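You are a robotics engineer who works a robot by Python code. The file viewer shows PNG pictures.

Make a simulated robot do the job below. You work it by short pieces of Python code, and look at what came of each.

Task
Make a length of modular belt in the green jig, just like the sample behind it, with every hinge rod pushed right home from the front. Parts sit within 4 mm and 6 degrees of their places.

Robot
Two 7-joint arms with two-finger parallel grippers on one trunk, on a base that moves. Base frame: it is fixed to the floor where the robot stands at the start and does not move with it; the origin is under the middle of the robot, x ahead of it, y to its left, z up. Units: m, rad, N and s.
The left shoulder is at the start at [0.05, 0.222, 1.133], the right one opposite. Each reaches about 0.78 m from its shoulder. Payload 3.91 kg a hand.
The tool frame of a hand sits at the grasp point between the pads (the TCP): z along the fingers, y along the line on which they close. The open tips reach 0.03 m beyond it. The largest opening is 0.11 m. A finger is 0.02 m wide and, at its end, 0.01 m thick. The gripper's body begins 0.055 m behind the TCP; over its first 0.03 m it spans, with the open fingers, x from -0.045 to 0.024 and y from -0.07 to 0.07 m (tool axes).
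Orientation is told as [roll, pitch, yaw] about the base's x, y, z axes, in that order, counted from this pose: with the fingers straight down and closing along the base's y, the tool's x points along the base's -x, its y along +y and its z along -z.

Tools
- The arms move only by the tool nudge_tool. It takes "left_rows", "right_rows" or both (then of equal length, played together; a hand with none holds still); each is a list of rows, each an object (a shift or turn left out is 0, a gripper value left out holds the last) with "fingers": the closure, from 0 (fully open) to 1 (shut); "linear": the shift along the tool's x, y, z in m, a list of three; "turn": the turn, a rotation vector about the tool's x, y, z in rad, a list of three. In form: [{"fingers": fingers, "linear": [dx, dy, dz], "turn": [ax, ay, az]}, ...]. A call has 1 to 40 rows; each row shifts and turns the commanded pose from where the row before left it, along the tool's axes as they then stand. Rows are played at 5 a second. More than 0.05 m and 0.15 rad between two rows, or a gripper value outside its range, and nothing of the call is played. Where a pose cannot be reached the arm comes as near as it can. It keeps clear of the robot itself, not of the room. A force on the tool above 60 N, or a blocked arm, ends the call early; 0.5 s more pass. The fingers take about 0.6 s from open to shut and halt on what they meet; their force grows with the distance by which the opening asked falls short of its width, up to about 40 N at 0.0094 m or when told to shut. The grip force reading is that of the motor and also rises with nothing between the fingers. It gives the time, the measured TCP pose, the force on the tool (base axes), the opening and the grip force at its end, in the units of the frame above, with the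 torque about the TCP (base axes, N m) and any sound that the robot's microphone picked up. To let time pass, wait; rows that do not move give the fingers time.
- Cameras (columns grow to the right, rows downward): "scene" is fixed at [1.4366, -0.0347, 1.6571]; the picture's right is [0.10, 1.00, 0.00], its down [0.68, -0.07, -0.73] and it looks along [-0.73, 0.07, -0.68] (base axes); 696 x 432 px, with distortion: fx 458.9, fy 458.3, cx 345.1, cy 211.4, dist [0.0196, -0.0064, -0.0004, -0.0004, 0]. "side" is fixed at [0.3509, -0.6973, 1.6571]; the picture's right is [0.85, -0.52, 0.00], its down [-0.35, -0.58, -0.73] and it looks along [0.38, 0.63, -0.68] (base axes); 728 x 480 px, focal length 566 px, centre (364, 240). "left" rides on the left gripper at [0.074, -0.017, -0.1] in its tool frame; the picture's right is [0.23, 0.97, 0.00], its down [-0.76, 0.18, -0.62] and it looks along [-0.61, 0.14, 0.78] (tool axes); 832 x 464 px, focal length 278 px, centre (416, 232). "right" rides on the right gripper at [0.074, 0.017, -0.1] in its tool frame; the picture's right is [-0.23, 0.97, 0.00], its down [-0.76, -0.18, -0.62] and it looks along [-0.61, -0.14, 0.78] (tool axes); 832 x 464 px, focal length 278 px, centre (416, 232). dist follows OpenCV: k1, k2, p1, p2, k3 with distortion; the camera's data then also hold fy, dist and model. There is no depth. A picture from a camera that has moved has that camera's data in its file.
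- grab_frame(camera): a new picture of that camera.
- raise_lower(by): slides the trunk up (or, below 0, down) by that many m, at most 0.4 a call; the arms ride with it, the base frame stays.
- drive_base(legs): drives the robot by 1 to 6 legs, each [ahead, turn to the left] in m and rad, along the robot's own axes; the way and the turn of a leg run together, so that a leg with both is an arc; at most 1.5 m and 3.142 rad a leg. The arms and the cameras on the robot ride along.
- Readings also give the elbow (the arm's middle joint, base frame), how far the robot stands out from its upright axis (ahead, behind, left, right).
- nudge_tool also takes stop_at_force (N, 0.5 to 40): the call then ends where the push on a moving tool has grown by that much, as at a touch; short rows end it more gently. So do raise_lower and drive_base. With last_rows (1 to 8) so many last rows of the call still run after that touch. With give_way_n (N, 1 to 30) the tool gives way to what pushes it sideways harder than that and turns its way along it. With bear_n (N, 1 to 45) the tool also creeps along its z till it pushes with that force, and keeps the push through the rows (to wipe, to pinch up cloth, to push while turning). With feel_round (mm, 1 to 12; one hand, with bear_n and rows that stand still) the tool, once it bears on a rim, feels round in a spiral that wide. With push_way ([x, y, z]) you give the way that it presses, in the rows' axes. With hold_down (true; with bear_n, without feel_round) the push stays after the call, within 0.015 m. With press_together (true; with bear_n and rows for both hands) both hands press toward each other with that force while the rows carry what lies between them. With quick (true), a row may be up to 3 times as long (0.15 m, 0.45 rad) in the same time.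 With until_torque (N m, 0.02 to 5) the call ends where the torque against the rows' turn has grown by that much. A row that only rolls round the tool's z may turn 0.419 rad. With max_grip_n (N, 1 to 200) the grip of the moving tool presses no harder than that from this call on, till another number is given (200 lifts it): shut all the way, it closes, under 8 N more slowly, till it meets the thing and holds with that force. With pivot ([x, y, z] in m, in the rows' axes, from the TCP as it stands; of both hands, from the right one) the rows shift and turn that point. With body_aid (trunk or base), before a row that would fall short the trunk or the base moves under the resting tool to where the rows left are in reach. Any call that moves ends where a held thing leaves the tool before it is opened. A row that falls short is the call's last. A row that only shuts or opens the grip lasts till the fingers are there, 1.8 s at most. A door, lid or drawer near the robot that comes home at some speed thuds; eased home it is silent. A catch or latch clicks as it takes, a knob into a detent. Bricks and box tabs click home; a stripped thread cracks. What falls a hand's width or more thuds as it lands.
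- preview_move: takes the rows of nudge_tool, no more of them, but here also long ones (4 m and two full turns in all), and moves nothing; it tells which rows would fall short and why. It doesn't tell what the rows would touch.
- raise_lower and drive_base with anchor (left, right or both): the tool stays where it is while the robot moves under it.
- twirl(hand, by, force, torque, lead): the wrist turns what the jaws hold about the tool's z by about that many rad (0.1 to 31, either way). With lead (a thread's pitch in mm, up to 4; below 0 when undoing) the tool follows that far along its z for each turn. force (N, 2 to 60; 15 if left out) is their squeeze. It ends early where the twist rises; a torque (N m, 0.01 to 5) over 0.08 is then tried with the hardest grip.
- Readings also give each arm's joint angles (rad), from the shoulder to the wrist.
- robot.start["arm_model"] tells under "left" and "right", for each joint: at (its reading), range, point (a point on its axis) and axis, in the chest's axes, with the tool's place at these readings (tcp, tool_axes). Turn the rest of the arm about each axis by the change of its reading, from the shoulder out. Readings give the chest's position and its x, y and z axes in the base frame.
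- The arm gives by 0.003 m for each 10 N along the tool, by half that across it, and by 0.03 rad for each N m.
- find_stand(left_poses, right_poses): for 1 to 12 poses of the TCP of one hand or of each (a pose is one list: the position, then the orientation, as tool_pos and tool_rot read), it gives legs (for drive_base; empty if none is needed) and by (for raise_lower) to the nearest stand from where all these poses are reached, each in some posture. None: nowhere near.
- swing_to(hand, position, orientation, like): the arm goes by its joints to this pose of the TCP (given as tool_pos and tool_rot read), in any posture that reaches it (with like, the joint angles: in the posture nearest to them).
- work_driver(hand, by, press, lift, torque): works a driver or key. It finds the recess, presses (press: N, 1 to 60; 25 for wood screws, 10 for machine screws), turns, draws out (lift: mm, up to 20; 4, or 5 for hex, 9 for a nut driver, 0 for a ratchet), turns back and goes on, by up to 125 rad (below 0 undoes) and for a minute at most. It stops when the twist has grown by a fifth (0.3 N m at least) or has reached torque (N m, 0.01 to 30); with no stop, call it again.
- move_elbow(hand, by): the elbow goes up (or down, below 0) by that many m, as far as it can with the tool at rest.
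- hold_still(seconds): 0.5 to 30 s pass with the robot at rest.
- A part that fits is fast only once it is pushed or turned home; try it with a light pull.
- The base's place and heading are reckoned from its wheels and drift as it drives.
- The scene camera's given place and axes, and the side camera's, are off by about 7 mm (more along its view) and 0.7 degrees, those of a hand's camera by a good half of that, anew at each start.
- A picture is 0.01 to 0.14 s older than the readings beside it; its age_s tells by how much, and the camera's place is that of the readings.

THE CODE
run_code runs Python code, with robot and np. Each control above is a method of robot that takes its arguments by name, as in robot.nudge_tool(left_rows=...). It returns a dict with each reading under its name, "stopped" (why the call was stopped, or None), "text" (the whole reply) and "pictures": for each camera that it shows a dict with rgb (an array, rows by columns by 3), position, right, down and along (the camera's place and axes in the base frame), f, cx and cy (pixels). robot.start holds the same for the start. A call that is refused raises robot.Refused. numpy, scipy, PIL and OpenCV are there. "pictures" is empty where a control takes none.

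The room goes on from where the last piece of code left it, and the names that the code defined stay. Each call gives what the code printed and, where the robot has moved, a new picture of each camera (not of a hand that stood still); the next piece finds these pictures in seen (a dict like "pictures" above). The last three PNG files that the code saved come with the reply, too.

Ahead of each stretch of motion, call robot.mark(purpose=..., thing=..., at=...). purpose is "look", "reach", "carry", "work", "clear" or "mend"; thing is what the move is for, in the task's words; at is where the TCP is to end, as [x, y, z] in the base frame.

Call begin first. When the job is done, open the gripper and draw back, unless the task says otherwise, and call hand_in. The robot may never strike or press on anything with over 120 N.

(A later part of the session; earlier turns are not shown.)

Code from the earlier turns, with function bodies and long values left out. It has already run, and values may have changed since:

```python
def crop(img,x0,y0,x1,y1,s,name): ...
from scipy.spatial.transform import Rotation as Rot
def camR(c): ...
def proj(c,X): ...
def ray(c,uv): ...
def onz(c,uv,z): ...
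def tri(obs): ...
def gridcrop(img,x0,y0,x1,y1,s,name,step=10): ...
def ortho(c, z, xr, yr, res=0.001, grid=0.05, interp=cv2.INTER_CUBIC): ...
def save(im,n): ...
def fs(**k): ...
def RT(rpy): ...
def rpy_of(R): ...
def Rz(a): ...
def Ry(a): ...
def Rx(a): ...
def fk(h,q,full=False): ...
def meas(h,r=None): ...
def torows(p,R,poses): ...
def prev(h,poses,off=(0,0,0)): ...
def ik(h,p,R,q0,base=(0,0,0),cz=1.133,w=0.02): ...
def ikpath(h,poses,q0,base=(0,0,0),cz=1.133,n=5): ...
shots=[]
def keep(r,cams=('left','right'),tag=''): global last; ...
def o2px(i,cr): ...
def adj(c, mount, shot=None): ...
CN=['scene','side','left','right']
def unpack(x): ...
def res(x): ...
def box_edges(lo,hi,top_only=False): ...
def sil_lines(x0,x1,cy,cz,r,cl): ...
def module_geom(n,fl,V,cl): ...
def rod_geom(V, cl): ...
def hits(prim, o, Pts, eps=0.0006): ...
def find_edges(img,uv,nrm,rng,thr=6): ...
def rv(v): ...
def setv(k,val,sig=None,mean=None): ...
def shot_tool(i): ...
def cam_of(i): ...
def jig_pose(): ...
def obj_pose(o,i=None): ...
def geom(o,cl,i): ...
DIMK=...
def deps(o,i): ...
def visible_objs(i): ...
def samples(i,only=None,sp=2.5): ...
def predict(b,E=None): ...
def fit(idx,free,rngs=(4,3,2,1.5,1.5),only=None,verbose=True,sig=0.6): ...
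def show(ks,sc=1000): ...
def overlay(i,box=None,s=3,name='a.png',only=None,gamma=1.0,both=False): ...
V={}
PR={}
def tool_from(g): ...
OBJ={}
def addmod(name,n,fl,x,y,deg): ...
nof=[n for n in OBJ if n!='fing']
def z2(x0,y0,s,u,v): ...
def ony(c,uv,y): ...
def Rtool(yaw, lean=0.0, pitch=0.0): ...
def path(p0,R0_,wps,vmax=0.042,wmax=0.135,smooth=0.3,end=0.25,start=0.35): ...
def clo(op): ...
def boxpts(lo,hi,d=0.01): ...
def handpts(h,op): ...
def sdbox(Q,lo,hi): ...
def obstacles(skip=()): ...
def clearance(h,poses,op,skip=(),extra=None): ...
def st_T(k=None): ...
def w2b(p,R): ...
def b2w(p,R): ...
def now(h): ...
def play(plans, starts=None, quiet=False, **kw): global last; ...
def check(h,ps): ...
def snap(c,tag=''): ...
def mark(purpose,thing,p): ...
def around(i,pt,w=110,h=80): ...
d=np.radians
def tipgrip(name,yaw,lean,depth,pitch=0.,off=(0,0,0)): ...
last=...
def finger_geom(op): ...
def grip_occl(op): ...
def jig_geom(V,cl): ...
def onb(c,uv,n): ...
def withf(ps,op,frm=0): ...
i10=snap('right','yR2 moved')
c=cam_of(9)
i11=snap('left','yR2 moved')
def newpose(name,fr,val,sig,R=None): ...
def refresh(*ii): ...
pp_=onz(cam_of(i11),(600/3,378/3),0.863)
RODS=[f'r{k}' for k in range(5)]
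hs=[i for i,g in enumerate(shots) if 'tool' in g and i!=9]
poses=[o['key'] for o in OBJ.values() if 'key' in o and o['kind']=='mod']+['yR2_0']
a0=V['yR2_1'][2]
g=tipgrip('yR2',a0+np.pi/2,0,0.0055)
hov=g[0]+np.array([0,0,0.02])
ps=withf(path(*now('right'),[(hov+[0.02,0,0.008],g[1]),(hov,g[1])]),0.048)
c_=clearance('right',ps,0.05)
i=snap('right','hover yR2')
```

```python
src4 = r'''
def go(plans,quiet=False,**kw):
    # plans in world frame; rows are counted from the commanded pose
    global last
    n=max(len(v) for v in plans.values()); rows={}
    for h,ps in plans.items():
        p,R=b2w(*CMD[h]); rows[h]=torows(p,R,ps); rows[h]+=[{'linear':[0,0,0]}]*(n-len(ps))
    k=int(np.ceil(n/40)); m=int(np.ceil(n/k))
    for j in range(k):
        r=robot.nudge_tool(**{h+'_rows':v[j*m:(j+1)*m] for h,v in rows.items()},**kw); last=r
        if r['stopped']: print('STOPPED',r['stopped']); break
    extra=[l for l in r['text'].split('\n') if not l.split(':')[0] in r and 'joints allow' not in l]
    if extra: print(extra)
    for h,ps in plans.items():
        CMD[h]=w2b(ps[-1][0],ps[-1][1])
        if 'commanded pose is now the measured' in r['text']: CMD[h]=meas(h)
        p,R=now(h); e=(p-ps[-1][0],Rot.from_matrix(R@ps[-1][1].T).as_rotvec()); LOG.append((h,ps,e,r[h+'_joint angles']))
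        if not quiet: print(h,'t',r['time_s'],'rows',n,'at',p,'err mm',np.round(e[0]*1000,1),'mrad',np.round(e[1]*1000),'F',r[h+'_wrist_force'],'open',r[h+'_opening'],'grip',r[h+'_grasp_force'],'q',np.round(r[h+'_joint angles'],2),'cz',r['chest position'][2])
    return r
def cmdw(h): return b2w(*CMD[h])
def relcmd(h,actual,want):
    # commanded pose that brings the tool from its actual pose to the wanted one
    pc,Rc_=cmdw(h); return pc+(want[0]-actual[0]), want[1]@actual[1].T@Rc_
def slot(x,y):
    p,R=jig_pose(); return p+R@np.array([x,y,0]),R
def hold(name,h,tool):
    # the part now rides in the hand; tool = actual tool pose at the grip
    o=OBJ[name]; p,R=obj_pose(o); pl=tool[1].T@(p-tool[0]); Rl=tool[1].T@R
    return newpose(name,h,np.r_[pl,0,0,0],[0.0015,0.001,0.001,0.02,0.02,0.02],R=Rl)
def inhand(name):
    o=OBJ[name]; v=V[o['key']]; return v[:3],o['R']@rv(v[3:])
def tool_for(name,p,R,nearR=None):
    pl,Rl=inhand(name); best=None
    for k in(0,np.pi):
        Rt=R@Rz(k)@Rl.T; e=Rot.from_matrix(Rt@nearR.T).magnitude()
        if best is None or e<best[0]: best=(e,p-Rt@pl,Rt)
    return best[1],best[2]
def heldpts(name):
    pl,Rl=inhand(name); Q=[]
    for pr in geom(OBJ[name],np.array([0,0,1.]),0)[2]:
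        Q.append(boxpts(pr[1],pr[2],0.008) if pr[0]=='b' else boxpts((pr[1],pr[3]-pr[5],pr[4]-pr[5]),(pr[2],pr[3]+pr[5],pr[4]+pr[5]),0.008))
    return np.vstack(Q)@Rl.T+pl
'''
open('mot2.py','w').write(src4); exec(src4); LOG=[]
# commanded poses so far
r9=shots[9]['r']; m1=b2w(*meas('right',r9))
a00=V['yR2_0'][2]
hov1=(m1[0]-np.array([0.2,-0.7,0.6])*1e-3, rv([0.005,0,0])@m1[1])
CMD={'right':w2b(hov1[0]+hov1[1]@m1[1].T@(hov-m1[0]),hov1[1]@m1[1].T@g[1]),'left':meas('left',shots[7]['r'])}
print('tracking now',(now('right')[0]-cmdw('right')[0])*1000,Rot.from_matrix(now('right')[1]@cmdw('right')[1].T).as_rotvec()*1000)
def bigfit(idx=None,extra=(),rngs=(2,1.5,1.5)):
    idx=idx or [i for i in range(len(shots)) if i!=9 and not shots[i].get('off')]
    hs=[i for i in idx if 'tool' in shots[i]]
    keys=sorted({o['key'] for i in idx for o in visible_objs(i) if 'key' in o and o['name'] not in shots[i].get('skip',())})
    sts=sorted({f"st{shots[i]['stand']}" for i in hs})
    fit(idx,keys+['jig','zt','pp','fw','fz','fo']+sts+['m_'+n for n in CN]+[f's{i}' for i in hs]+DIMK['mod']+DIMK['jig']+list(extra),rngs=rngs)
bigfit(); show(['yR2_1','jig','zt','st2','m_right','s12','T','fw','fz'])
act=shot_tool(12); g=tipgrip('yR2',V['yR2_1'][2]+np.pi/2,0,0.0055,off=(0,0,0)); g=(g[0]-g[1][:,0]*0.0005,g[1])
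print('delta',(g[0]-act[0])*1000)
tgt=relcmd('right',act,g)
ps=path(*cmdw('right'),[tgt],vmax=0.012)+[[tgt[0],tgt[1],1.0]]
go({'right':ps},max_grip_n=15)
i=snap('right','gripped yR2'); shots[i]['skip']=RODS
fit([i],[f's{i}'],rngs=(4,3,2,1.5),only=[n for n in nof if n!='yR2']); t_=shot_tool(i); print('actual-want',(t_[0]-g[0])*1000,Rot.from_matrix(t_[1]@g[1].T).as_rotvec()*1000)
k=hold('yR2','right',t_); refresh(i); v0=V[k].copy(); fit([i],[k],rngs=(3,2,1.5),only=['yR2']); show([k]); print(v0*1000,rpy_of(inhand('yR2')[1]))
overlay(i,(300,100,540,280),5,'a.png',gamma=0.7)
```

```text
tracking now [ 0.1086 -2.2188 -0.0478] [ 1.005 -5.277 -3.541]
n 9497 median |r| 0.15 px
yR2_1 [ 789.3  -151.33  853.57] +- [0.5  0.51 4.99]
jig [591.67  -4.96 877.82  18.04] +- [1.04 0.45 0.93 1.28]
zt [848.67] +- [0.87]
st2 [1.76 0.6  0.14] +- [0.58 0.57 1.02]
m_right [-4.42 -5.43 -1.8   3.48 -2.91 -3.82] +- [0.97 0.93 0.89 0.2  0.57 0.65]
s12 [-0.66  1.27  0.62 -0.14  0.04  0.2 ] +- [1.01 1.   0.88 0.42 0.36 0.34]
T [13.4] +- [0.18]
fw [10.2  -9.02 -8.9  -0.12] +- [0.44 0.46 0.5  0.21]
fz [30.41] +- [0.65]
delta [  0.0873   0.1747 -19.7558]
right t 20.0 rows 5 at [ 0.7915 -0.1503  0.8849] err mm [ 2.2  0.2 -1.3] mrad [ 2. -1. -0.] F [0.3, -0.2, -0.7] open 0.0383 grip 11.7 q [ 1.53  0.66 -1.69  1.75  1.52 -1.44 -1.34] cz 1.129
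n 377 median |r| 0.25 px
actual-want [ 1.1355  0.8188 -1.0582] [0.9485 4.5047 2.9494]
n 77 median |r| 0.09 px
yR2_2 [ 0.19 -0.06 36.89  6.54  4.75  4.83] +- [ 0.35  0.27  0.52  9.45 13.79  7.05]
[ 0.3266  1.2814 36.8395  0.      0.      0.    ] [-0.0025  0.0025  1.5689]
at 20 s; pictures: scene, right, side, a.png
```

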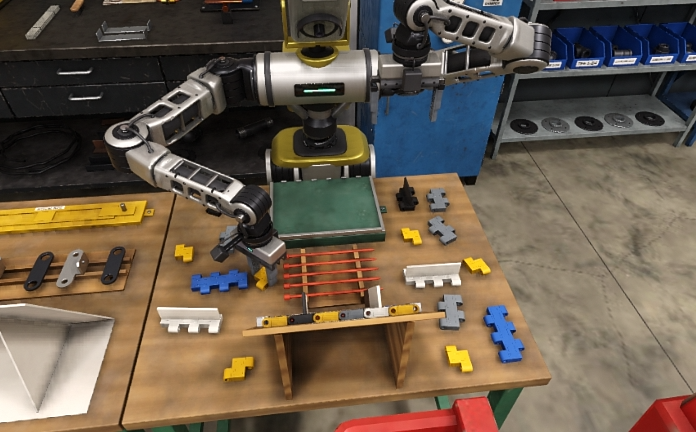

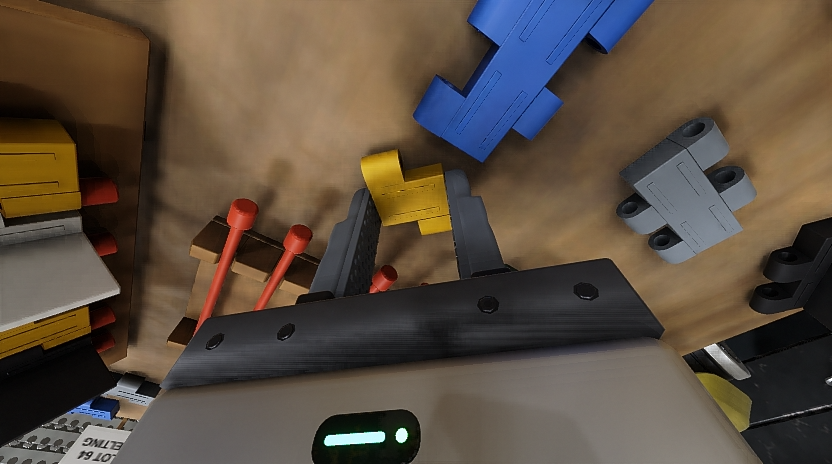

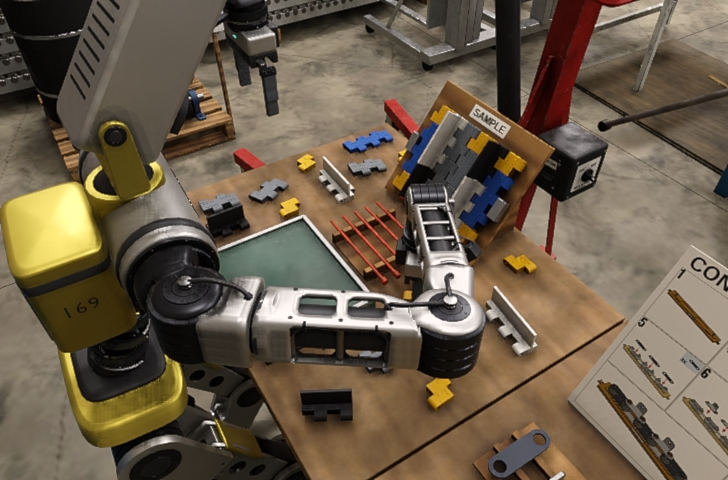

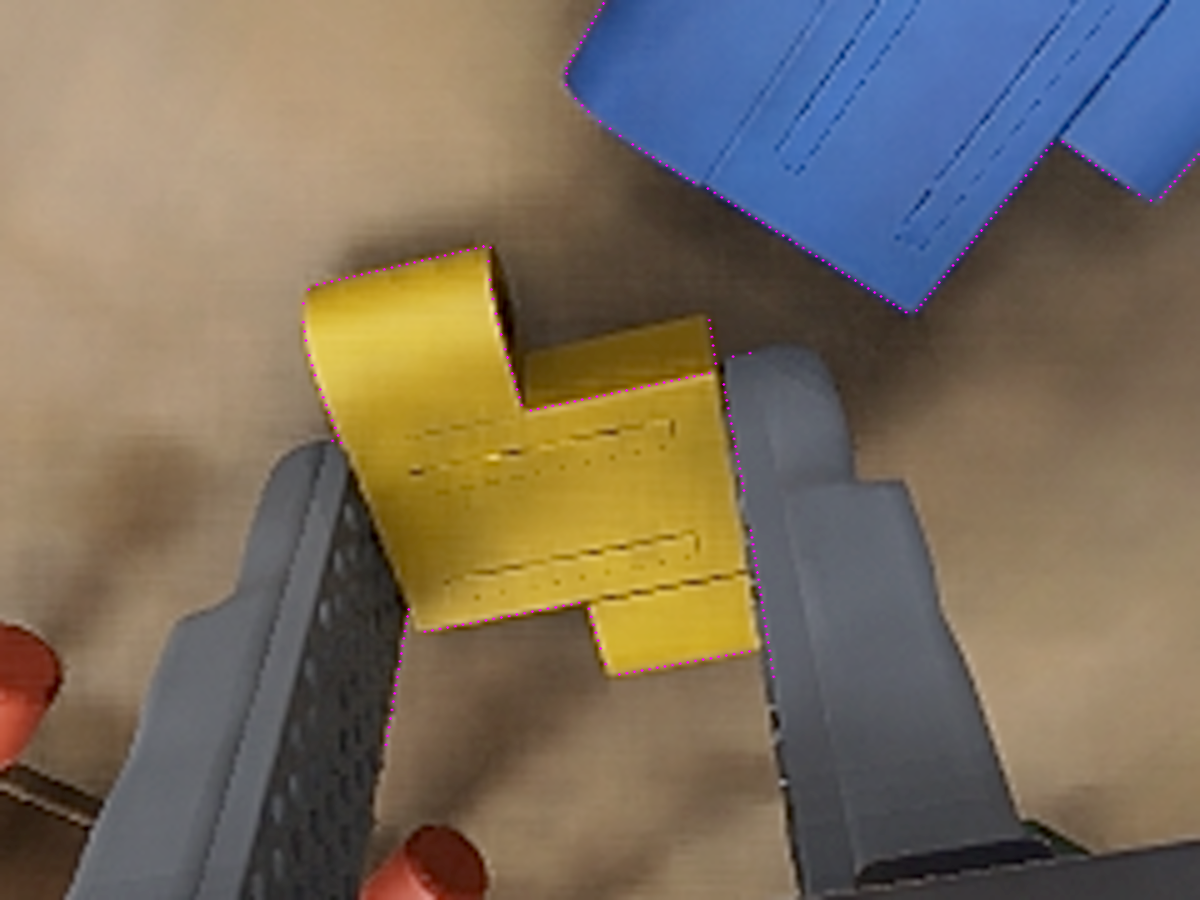

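```python
# put the jig's origin midway between teeth and back wall
dx=(V['jl'][0]-V['lf'][0])/2; print(dx,V['jl'],V['lf'])
V['jig'][0]+=dx; V['jl']-=dx; V['lf']+=dx; V['jf']+=dx; V['pf']+=dx
mid=(V['jl'][0]+V['lf'][0])/2
for k in('jl',): PR[k]=(np.array([0.101]),np.array([0.00005]))
V['jig'][0]+=V['jl'][0]-0.101; sh=V['jl'][0]-0.101; V['jl'][0]=0.101; V['lf']+=sh;V['jf']+=sh;V['pf']+=sh
UP=np.array([0,0,1.])
def carry(h,name,x,y,Rnom,hz,lift=0.05,via=(),top=0.028):
    p,R=slot(x,y); tp,tR=tool_for(name,p+UP*hz,R,Rnom); pc,Rc_=cmdw(h)
    w=[(pc+UP*0.012,Rc_),(pc+UP*lift,rv(0.1*Rot.from_matrix(tR@Rc_.T).as_rotvec())@Rc_)]+list(via)+[(tp+UP*top,tR),(tp,tR)]
    return path(pc,Rc_,w,smooth=0.22,end=0.12)
ps=carry('right','yR2',0.08,-0.1,Rtool(np.pi/2),0.016)
print(len(ps),clearance('right',ps[2:],0.04,extra=heldpts('yR2')),check('right',ps))
print(np.round([a[0] for a in ps],3))
```

```text
-0.0007029930090918166 [0.1] [0.1014]
10 [('fingers', 0.0112, 'jig', 7), ('body', 0.0941, 'jig', 7), ('held', 0.0045, 'jig', 7)] every row is in reach
[[ 0.789 -0.15   0.901]
 [ 0.789 -0.15   0.929]
 [ 0.77  -0.143  0.94 ]
 [ 0.75  -0.135  0.944]
 [ 0.729 -0.126  0.948]
 [ 0.709 -0.118  0.952]
 [ 0.688 -0.11   0.956]
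 [ 0.673 -0.104  0.953]
 [ 0.672 -0.103  0.936]
 [ 0.672 -0.103  0.931]]
at 20 s; pictures: scene, side
```

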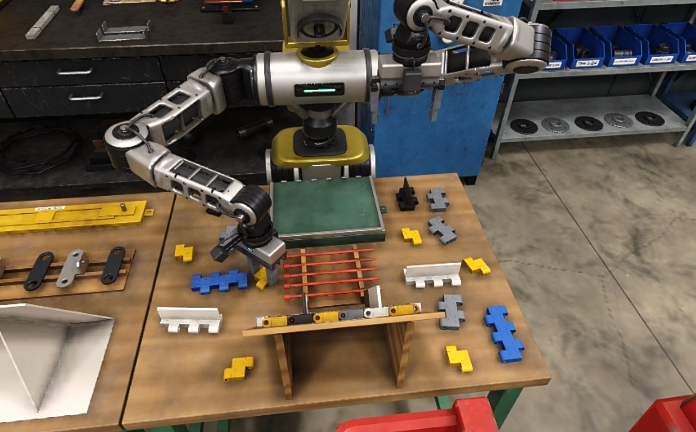

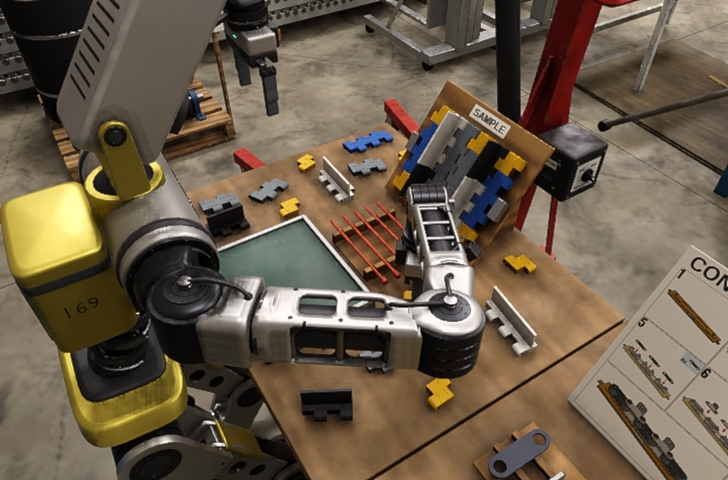

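```python
def carry(h,name,x,y,Rnom,hz,lift=0.05,via=(),top=0.034):
    p,R=slot(x,y); tp,tR=tool_for(name,p+UP*hz,R,Rnom); pc,Rc_=cmdw(h)
    w=[(pc+UP*0.012,Rc_),(pc+UP*lift,rv(0.1*Rot.from_matrix(tR@Rc_.T).as_rotvec())@Rc_)]+list(via)+[(tp+UP*top,tR),(tp+UP*0.018,tR)]
    return path(pc,Rc_,w,smooth=0.22,end=0.35,start=0.25)+[[tp+UP*z,tR,None] for z in(0.009,0.003,0)]
def injig(name,i=None):
    p,R=obj_pose(OBJ[name],i); pj,Rj=jig_pose(); l=Rj.T@(p-pj); e=Rot.from_matrix(Rj.T@R).as_euler('xyz'); e[2]=(e[2]+np.pi/2)%np.pi-np.pi/2
    return l,e
ps=carry('right','yR2',0.08,-0.1,Rtool(np.pi/2),0.016)
mark('carry','yellow module',ps[-1][0]-UP*0.011)
go({'right':ps})
i=snap('right','over slot'); shots[i]['skip']=RODS
fit([i],[f's{i}','yR2_2'],rngs=(4,3,2,1.5),only=nof); show([f's{i}','yR2_2']); print(fit.per); print(np.array(injig('yR2',i))*1000)
overlay(i,(250,0,700,280),3.3,'a.png',gamma=0.7)
```

```text
right t 23.1 rows 13 at [ 0.672  -0.1042  0.9298] err mm [-0.3 -1.  -0.9] mrad [-1. -5.  1.] F [-0.5, -0.5, -0.2] open 0.0383 grip 12.1 q [ 1.59  0.65 -1.64  2.19  1.54 -1.52 -0.05] cz 1.1338
n 460 median |r| 0.19 px
s14 [ 0.59 -0.67  0.07  0.22  0.07 -0.17] +- [1.19 0.98 0.36 0.18 0.08 0.1 ]
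yR2_2 [ 0.31  0.09 36.63  3.04 11.61  2.06] +- [ 0.35  0.27  0.52  9.35 13.75  7.02]
{(14, 'yR2'): (78, np.float64(0.11810981854796618)), (14, 'bR'): (83, np.float64(0.14600334316478009)), (14, 'jig'): (299, np.float64(0.26553974673152436))}
[[  80.417  -100.4677   15.5196]
 [  -3.3584    3.3361   -0.7158]]
at 23 s; pictures: scene, right, side, a.png
```

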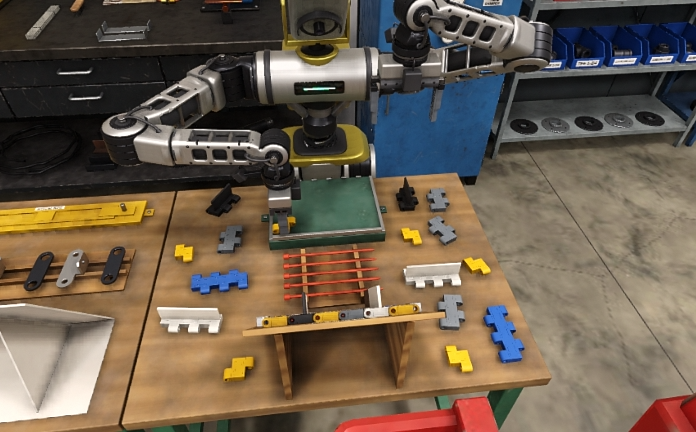

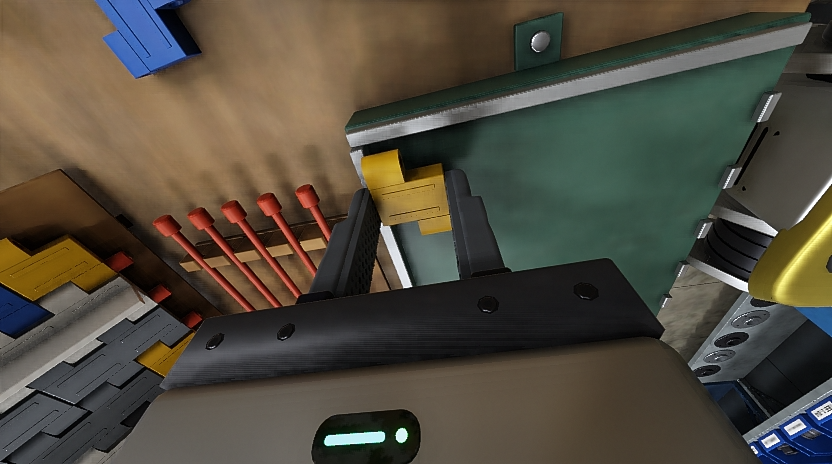

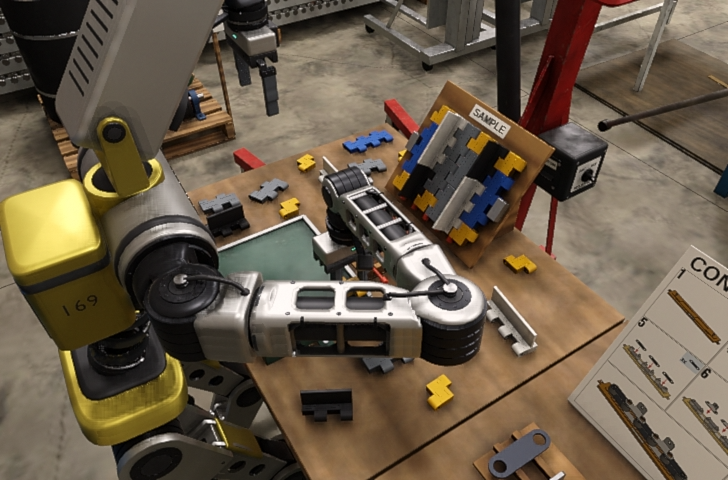

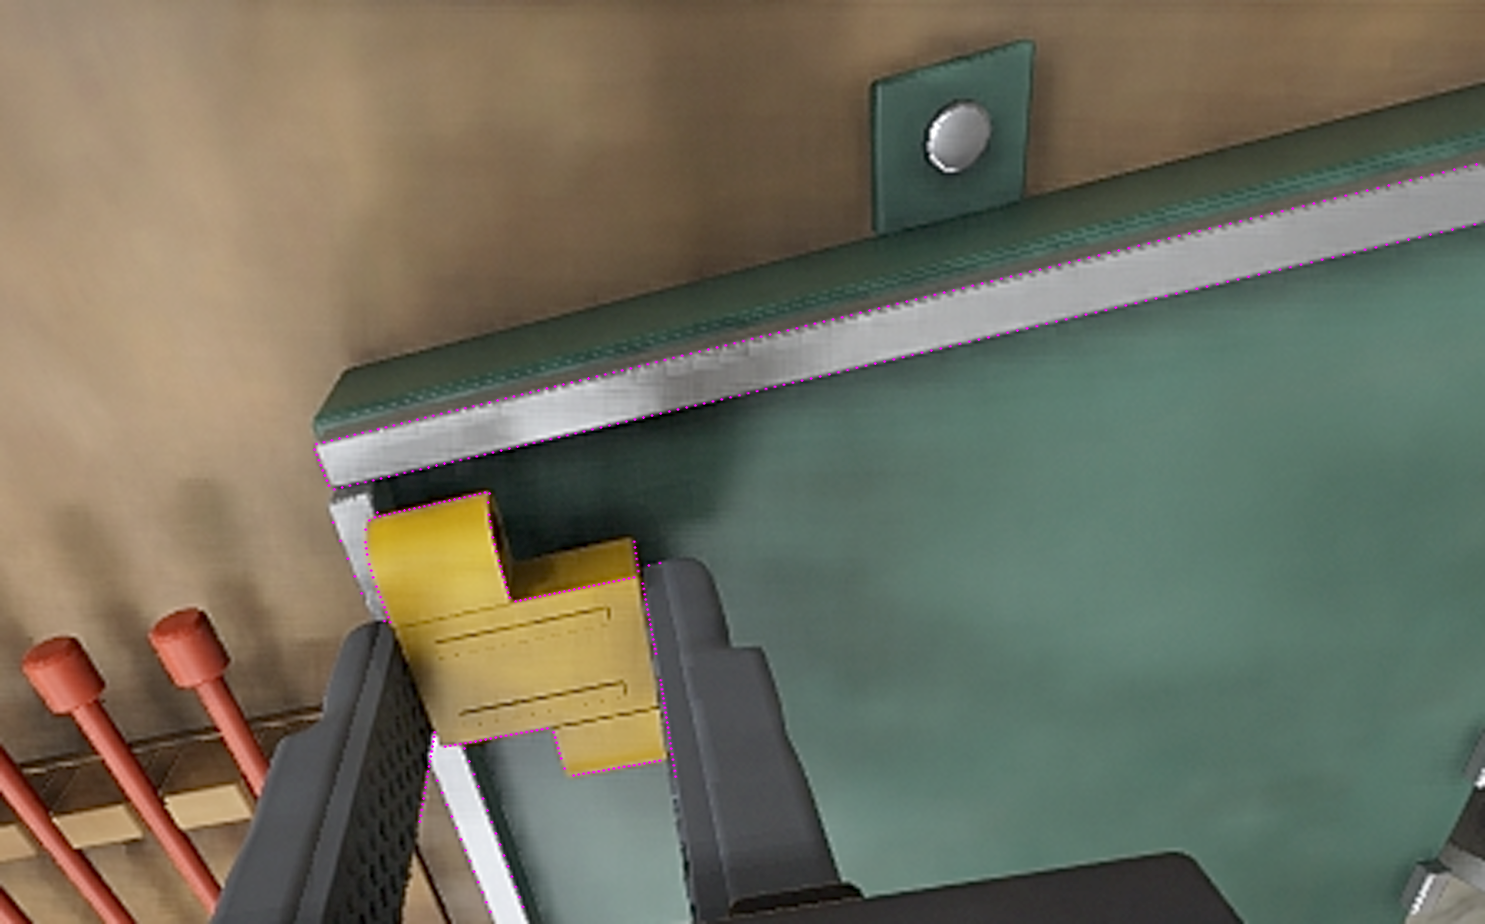

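```python
bigfit(); show(['jig','zt','m_right','yR2_2']+DIMK['mod']+DIMK['jig']); l,e=injig('yR2',14); print(l*1000,e*1000)
def lower(h,name,i,x,y,z,n=4,yaw=0.,level=False):
    act=shot_tool(i); p,R=obj_pose(OBJ[name],i); l,e=injig(name,i); pw,Rw=slot(x,y)
    dR=rv([0,0,yaw-e[2]])
    if level: dR=dR@rv(-(Rw@np.array([e[0],e[1],0]))*(1 if abs(Rot.from_matrix(Rw.T@R).as_euler('xyz')[2])<1.57 else -1))
    want=(pw+UP*z+dR@(act[0]-p),dR@act[1]); tgt=relcmd(h,act,want); pc,Rc_=cmdw(h)
    fr={3:[0.3,0.75,1],4:[0.15,0.5,0.82,1],5:[0.1,0.35,0.65,0.88,1],6:[0.08,0.25,0.48,0.72,0.9,1]}[n]
    return [[np.r_[tgt[0][:2],pc[2]+(tgt[0][2]-pc[2])*f],tgt[1],None] for f in fr]
ps=lower('right','yR2',14,0.08,-0.1,0.0058,n=3)
mark('carry','yellow module',ps[-1][0])
go({'right':ps})
i=snap('right','lowered'); shots[i]['skip']=RODS
fit([i],[f's{i}'],rngs=(3,2,1.5),only=nof); show([f's{i}']); print(np.array(injig('yR2',i))*1000)
overlay(i,(300,90,540,280),5,'a.png',gamma=0.7)
```

```text
n 10439 median |r| 0.15 px
jig [590.8   -4.93 877.84  17.58] +- [0.5  0.44 0.71 1.22]
zt [848.61] +- [0.68]
m_right [-4.86 -5.63 -1.72  3.56 -2.97 -3.7 ] +- [0.91 0.87 0.85 0.18 0.47 0.54]
yR2_2 [ 0.13  0.   36.85  6.09  6.76  2.54] +- [ 0.43  0.22  0.67  7.66 11.64  5.65]
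T [13.35] +- [0.16]
b [12.24] +- [0.03]
ge [0.64] +- [0.05]
gk [0.41] +- [0.03]
gke [0.43] +- [0.06]
hp [20.19] +- [0.07]
ft [4.56] +- [0.07]
fh [48.24] +- [0.2]
fe [0.82] +- [0.1]
jw [128.22] +- [0.12]
jl [101.] +- [0.05]
jt [7.57] +- [0.06]
jh [6.74] +- [0.27]
th [4.71] +- [0.21]
tw [13.51] +- [0.31]
tt [4.85] +- [0.16]
jf [100.16] +- [0.34]
ph [30.] +- [5.]
pf [105.2] +- [0.27]
jh2 [11.59] +- [0.41]
lf [100.29] +- [0.26]
[  80.4201 -100.3739   15.3051] [-0.7183 -1.5291  0.2954]
right t 24.2 rows 3 at [ 0.6724 -0.1039  0.9219] err mm [ 0.5 -1.1  0.7] mrad [-1. -5.  3.] F [0.4, -0.3, 3.0] open 0.0383 grip 11.9 q [ 1.57  0.65 -1.65  2.19  1.52 -1.51 -0.05] cz 1.1339
n 453 median |r| 0.16 px
s15 [ 0.17  0.   -0.99  0.12  0.69  0.3 ] +- [1.19 0.93 0.35 0.17 0.07 0.09]
[[ 80.2392 -99.4818   7.1965]
 [ -0.6802  -1.3938   0.7704]]
at 24 s; pictures: scene, right, side, a.png
```

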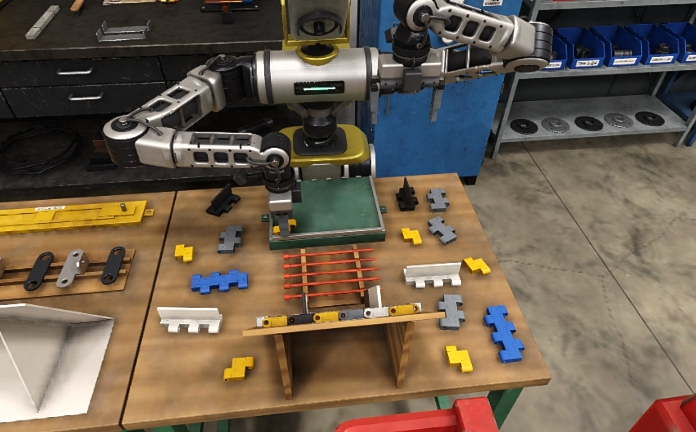

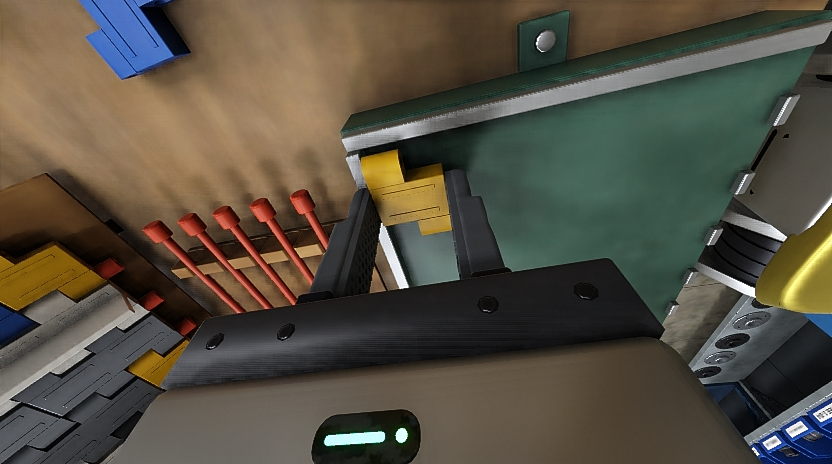

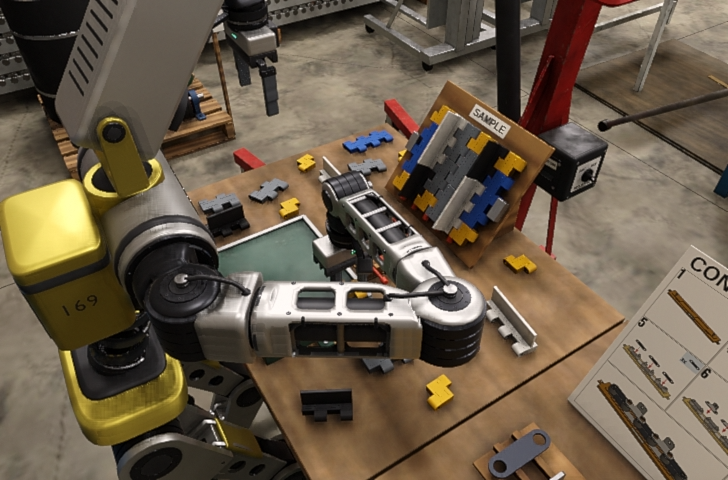

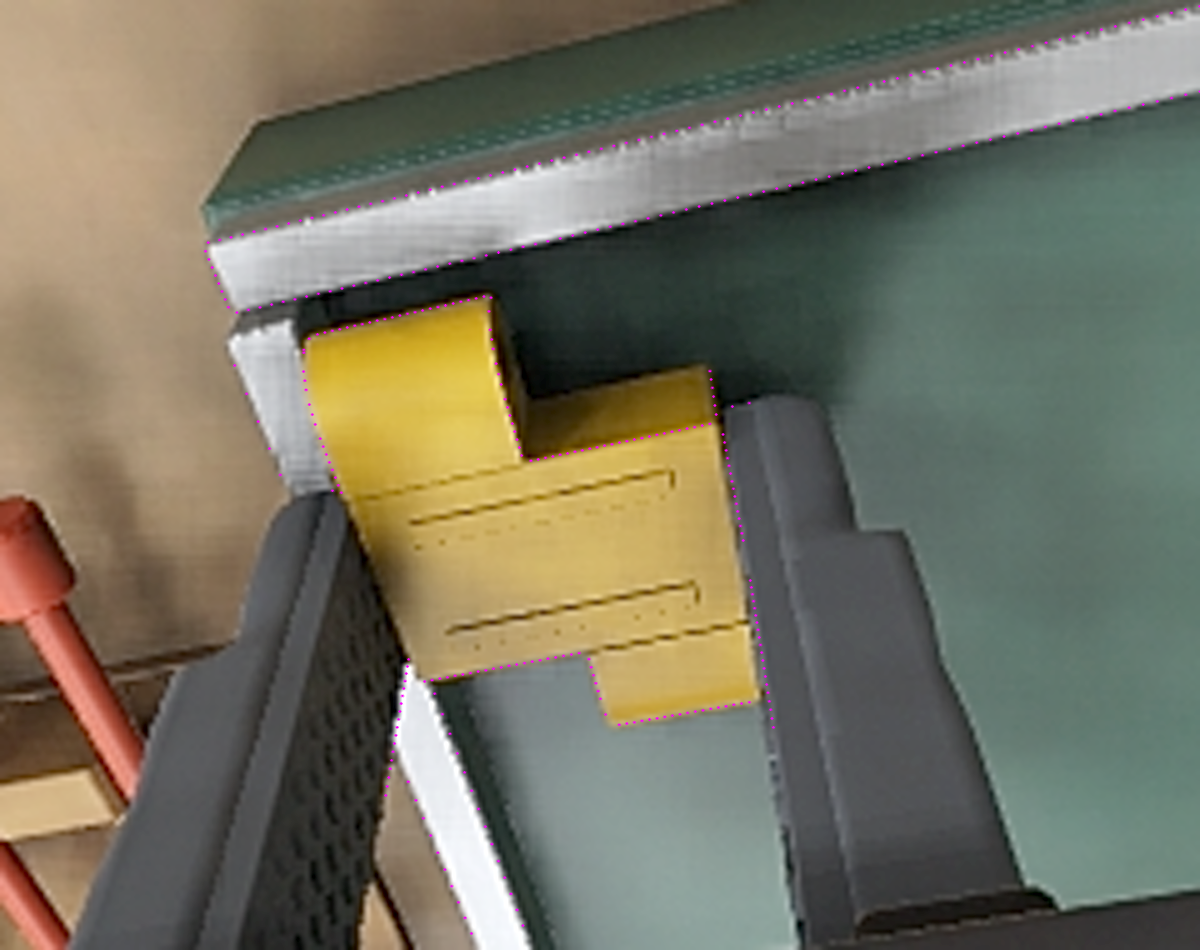

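```python
def placed(name,i,x,y):
    k=newpose(name,'jig',[x,y,0],[0.002,0.002,0.03]); refresh(i)
    fit([i],[f's{i}',k],rngs=(4,3,2,1.5),only=nof,verbose=False); print(name,'lies at',np.round(V[k]*1000,2),'fit',fit.per.get((i,name))); return k
def release(h,name,op,x,y,thing='module',img='a.png'):
    pc,Rc_=cmdw(h); mark('clear',thing,pc)
    go({h:[[pc,Rc_,clo(op)]]})
    i=snap(h,'released '+name); shots[i]['skip']=RODS; placed(name,i,x,y)
    overlay(i,around(i,obj_pose(OBJ[name])[0],150,95),5,img,gamma=0.7); return i
i=release('right','yR2',0.046,0.08,-0.1,'yellow module')
```

```text
right t 24.7 rows 1 at [ 0.6721 -0.1038  0.9218] err mm [ 0.2 -1.   0.6] mrad [-1. -5.  3.] F [-1.3, -0.4, 2.2] open 0.0464 grip 0.1 q [ 1.57  0.65 -1.65  2.19  1.52 -1.51 -0.05] cz 1.1338
yR2 lies at [ 78.54 -99.43 -25.02] fit (108, np.float64(0.12012659758329543))
at 25 s; pictures: scene, right, side, a.png
```

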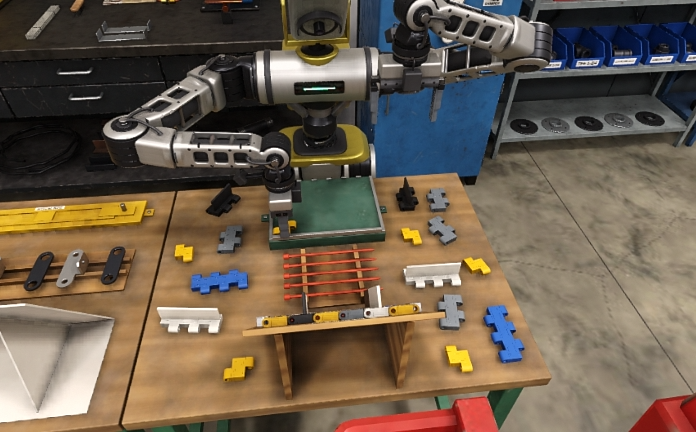

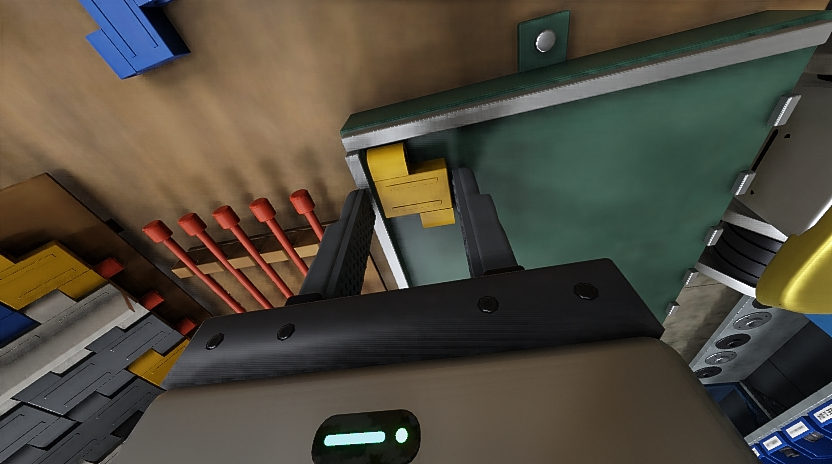

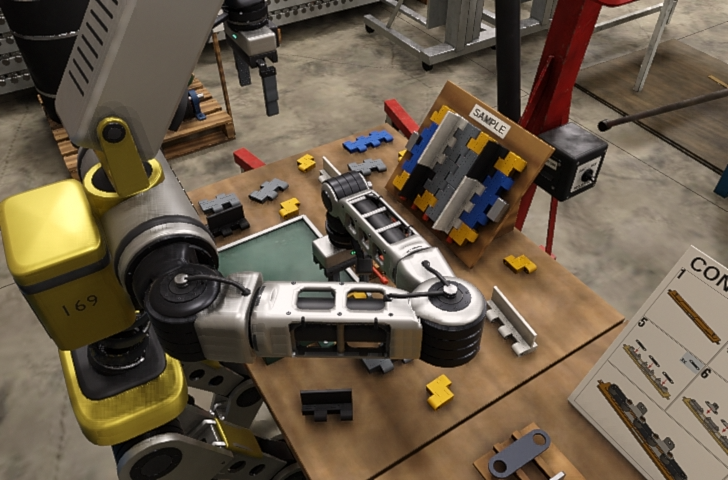

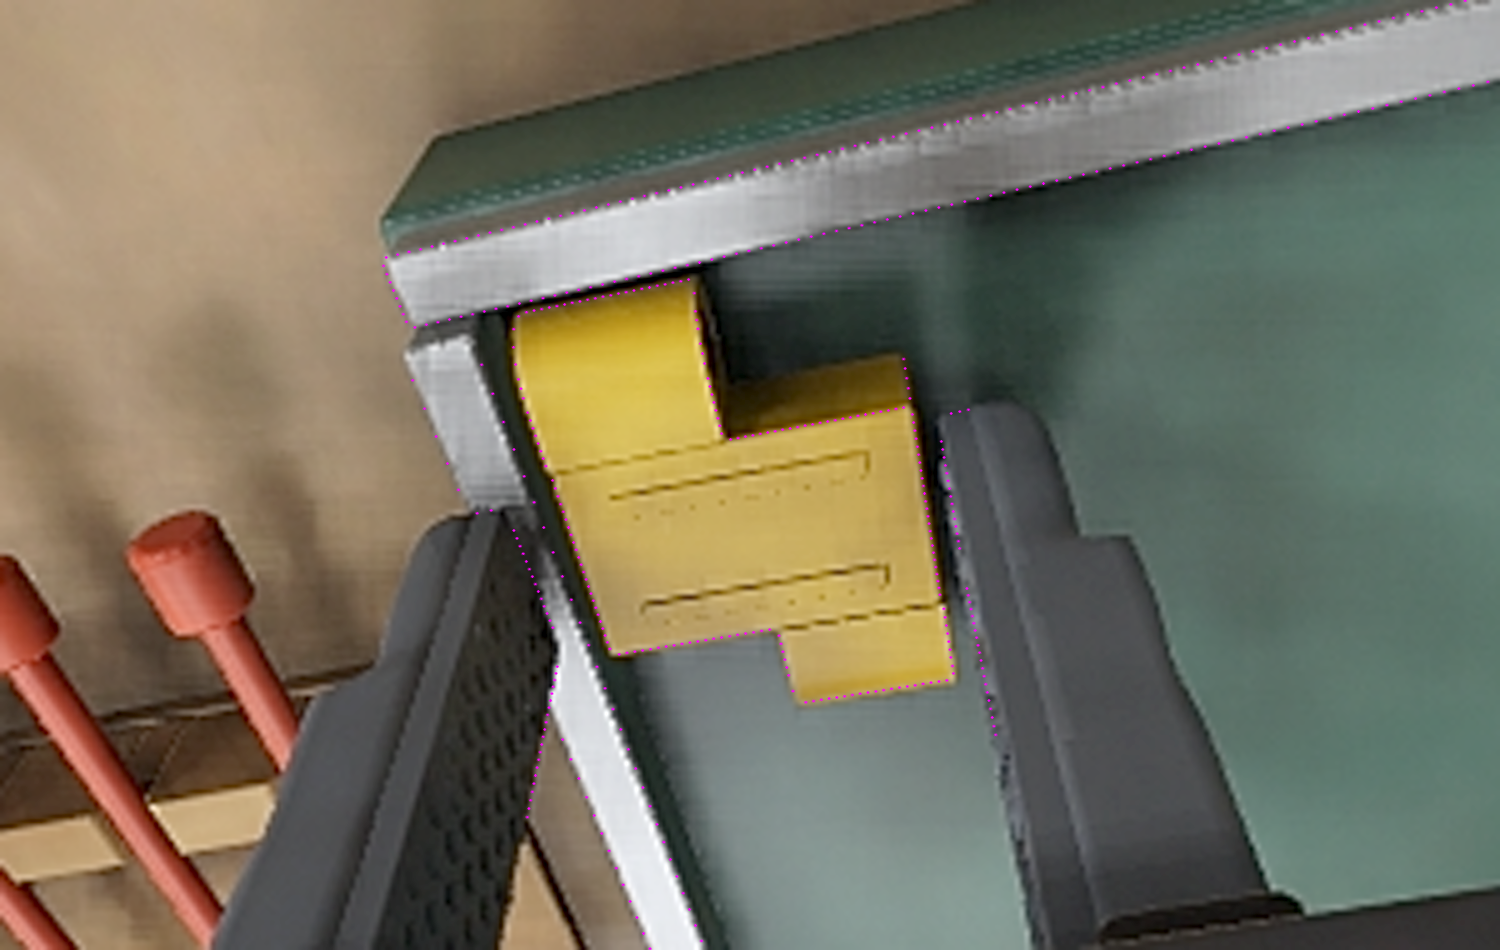

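```python
def gripat(name,yaw,lean=0.,pitch=0.,loc=(0,0),zb=0.0355):
    # tool pose with the fingertips' middle over the point loc of the module; zb = tool z of the module's underside at the lowest corner
    p,Rm=obj_pose(OBJ[name]); R=Rtool(yaw,lean,pitch)
    tip=p+Rm@np.array([loc[0],loc[1],0])+UP*(zb-0.03+0.0102*abs(np.sin(lean)))
    return tip-R[:,2]*0.03-R[:,0]*0.0006,R
def retreat(h,dz=0.03):
    pc,Rc_=cmdw(h); return [(pc+UP*0.012,Rc_),(pc+UP*dz,Rc_)]
def approach(h,g,hz,via=(),top=0.03,pre=None,dirn=None):
    dv=UP if dirn is None else dirn
    w=(retreat(h) if pre is None else pre)+list(via)+[(g[0]+dv*(hz+top),g[1]),(g[0]+dv*(hz+0.015),g[1])]
    return path(*cmdw(h),w,smooth=0.25,end=0.35,start=0.25)+[[g[0]+dv*(hz+z),g[1],None] for z in(0.005,0)]
a=V['yR3_0'][2]; print(V['yR3_0'])
g=gripat('yR3',a+np.pi/2,d(12),d(2),loc=(-0.027,0),zb=0.037)
print(clearance('right',[g],0.104,skip=['yR3']),clearance('right',[g],0.104))
print(ik('right',*w2b(*g),last['right_joint angles'],base=(0.3437,-0.002,-0.007),cz=1.13))
ps=approach('right',g,0.018,via=[([0.80,-0.215,0.975],Rtool(np.pi/2,d(6))),([0.92,-0.225,0.96],g[1])],dirn=-g[1][:,2],top=0.025)
withf(ps,0.104,3)
print(len(ps),clearance('right',ps[2:],0.104),check('right',ps+[[g[0],g[1],None]]))
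```

```text
[ 1.0033 -0.1897 -0.0009]
[('fingers', 0.0047, 'bench', 0), ('body', 0.0156, 'board', 0)] [('fingers', 0.0047, 'bench', 0), ('body', 0.0156, 'board', 0)]
(array([ 1.452 ,  0.2568, -1.4885,  0.4991,  1.6679, -1.4136, -1.3619]), np.float64(0.00019357804331506404), np.float64(0.0009227165543402242), array([ 0.6828, -0.2829,  1.0969]))
14 [('fingers', 0.0138, 'yR3', 11), ('body', 0.0195, 'board', 11)] every row is in reach
at 25 s; pictures: scene, side
```

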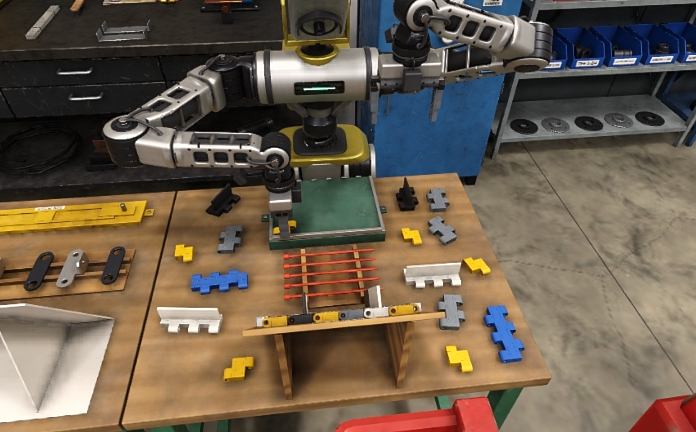

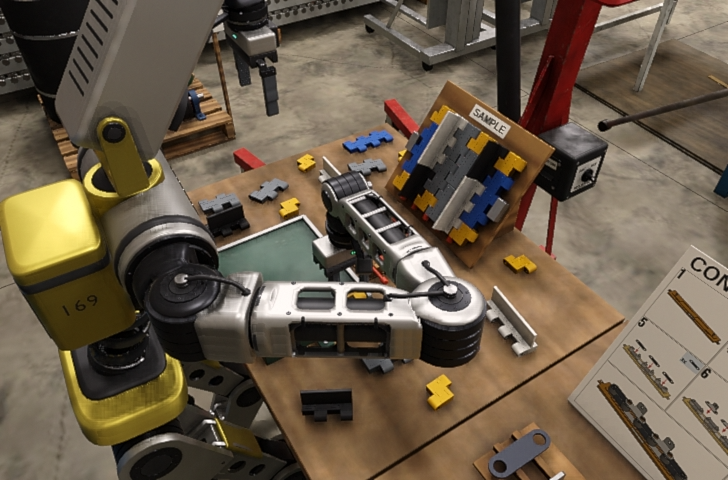

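```python
g=gripat('yR3',a+np.pi/2,d(12),d(1),loc=(-0.027,0),zb=0.036)
ps=approach('right',g,0.018,via=[([0.80,-0.215,0.975],Rtool(np.pi/2,d(6))),([0.92,-0.225,0.96],g[1])],dirn=-g[1][:,2],top=0.025)
withf(ps,0.104,2)
t=check('right',ps+[[g[0],g[1],None]]); print(t); assert t.startswith('every')
mark('reach','yellow module',g[0])
go({'right':ps})
def look(h,name,img='a.png',tag='hover'):
    i=snap(h,tag+' '+name); shots[i]['skip']=list(RODS); k=OBJ[name]['key']; v0=V[k].copy()
    fit([i],[f's{i}'],rngs=(4,3,2),only=nof,verbose=False); old=PR[k]; PR[k]=(v0.copy(),np.array([0.001,0.001,0.02]))
    fit([i],[f's{i}',k],rngs=(2,1.5,1.5),only=nof,verbose=False); PR[k]=old
    print('shot',i,'corr',np.round(V[f's{i}']*1000,1),name,'moved',np.round((V[k]-v0)*1000,2),'fit',fit.per.get((i,name)))
    if img: overlay(i,around(i,obj_pose(OBJ[name])[0],170,110),4,img,gamma=0.7)
    return i
i=look('right','yR3')
```

```text
every row is in reach
right t 27.9 rows 14 at [ 0.9752 -0.198   0.9043] err mm [-0.2  1.1  0.5] mrad [2. 1. 4.] F [0.1, 0.9, -1.0] open 0.1042 grip 0.0 q [ 1.5   0.25 -1.53  0.46  1.72 -1.46 -1.38] cz 1.1255
shot 17 corr [-0.7  0.  -0.3  0.5 -0.6  0.1] yR3 moved [-0.03 -0.28 -1.17] fit (86, np.float64(0.17258722335100396))
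at 28 s; pictures: scene, right, side, a.png
```

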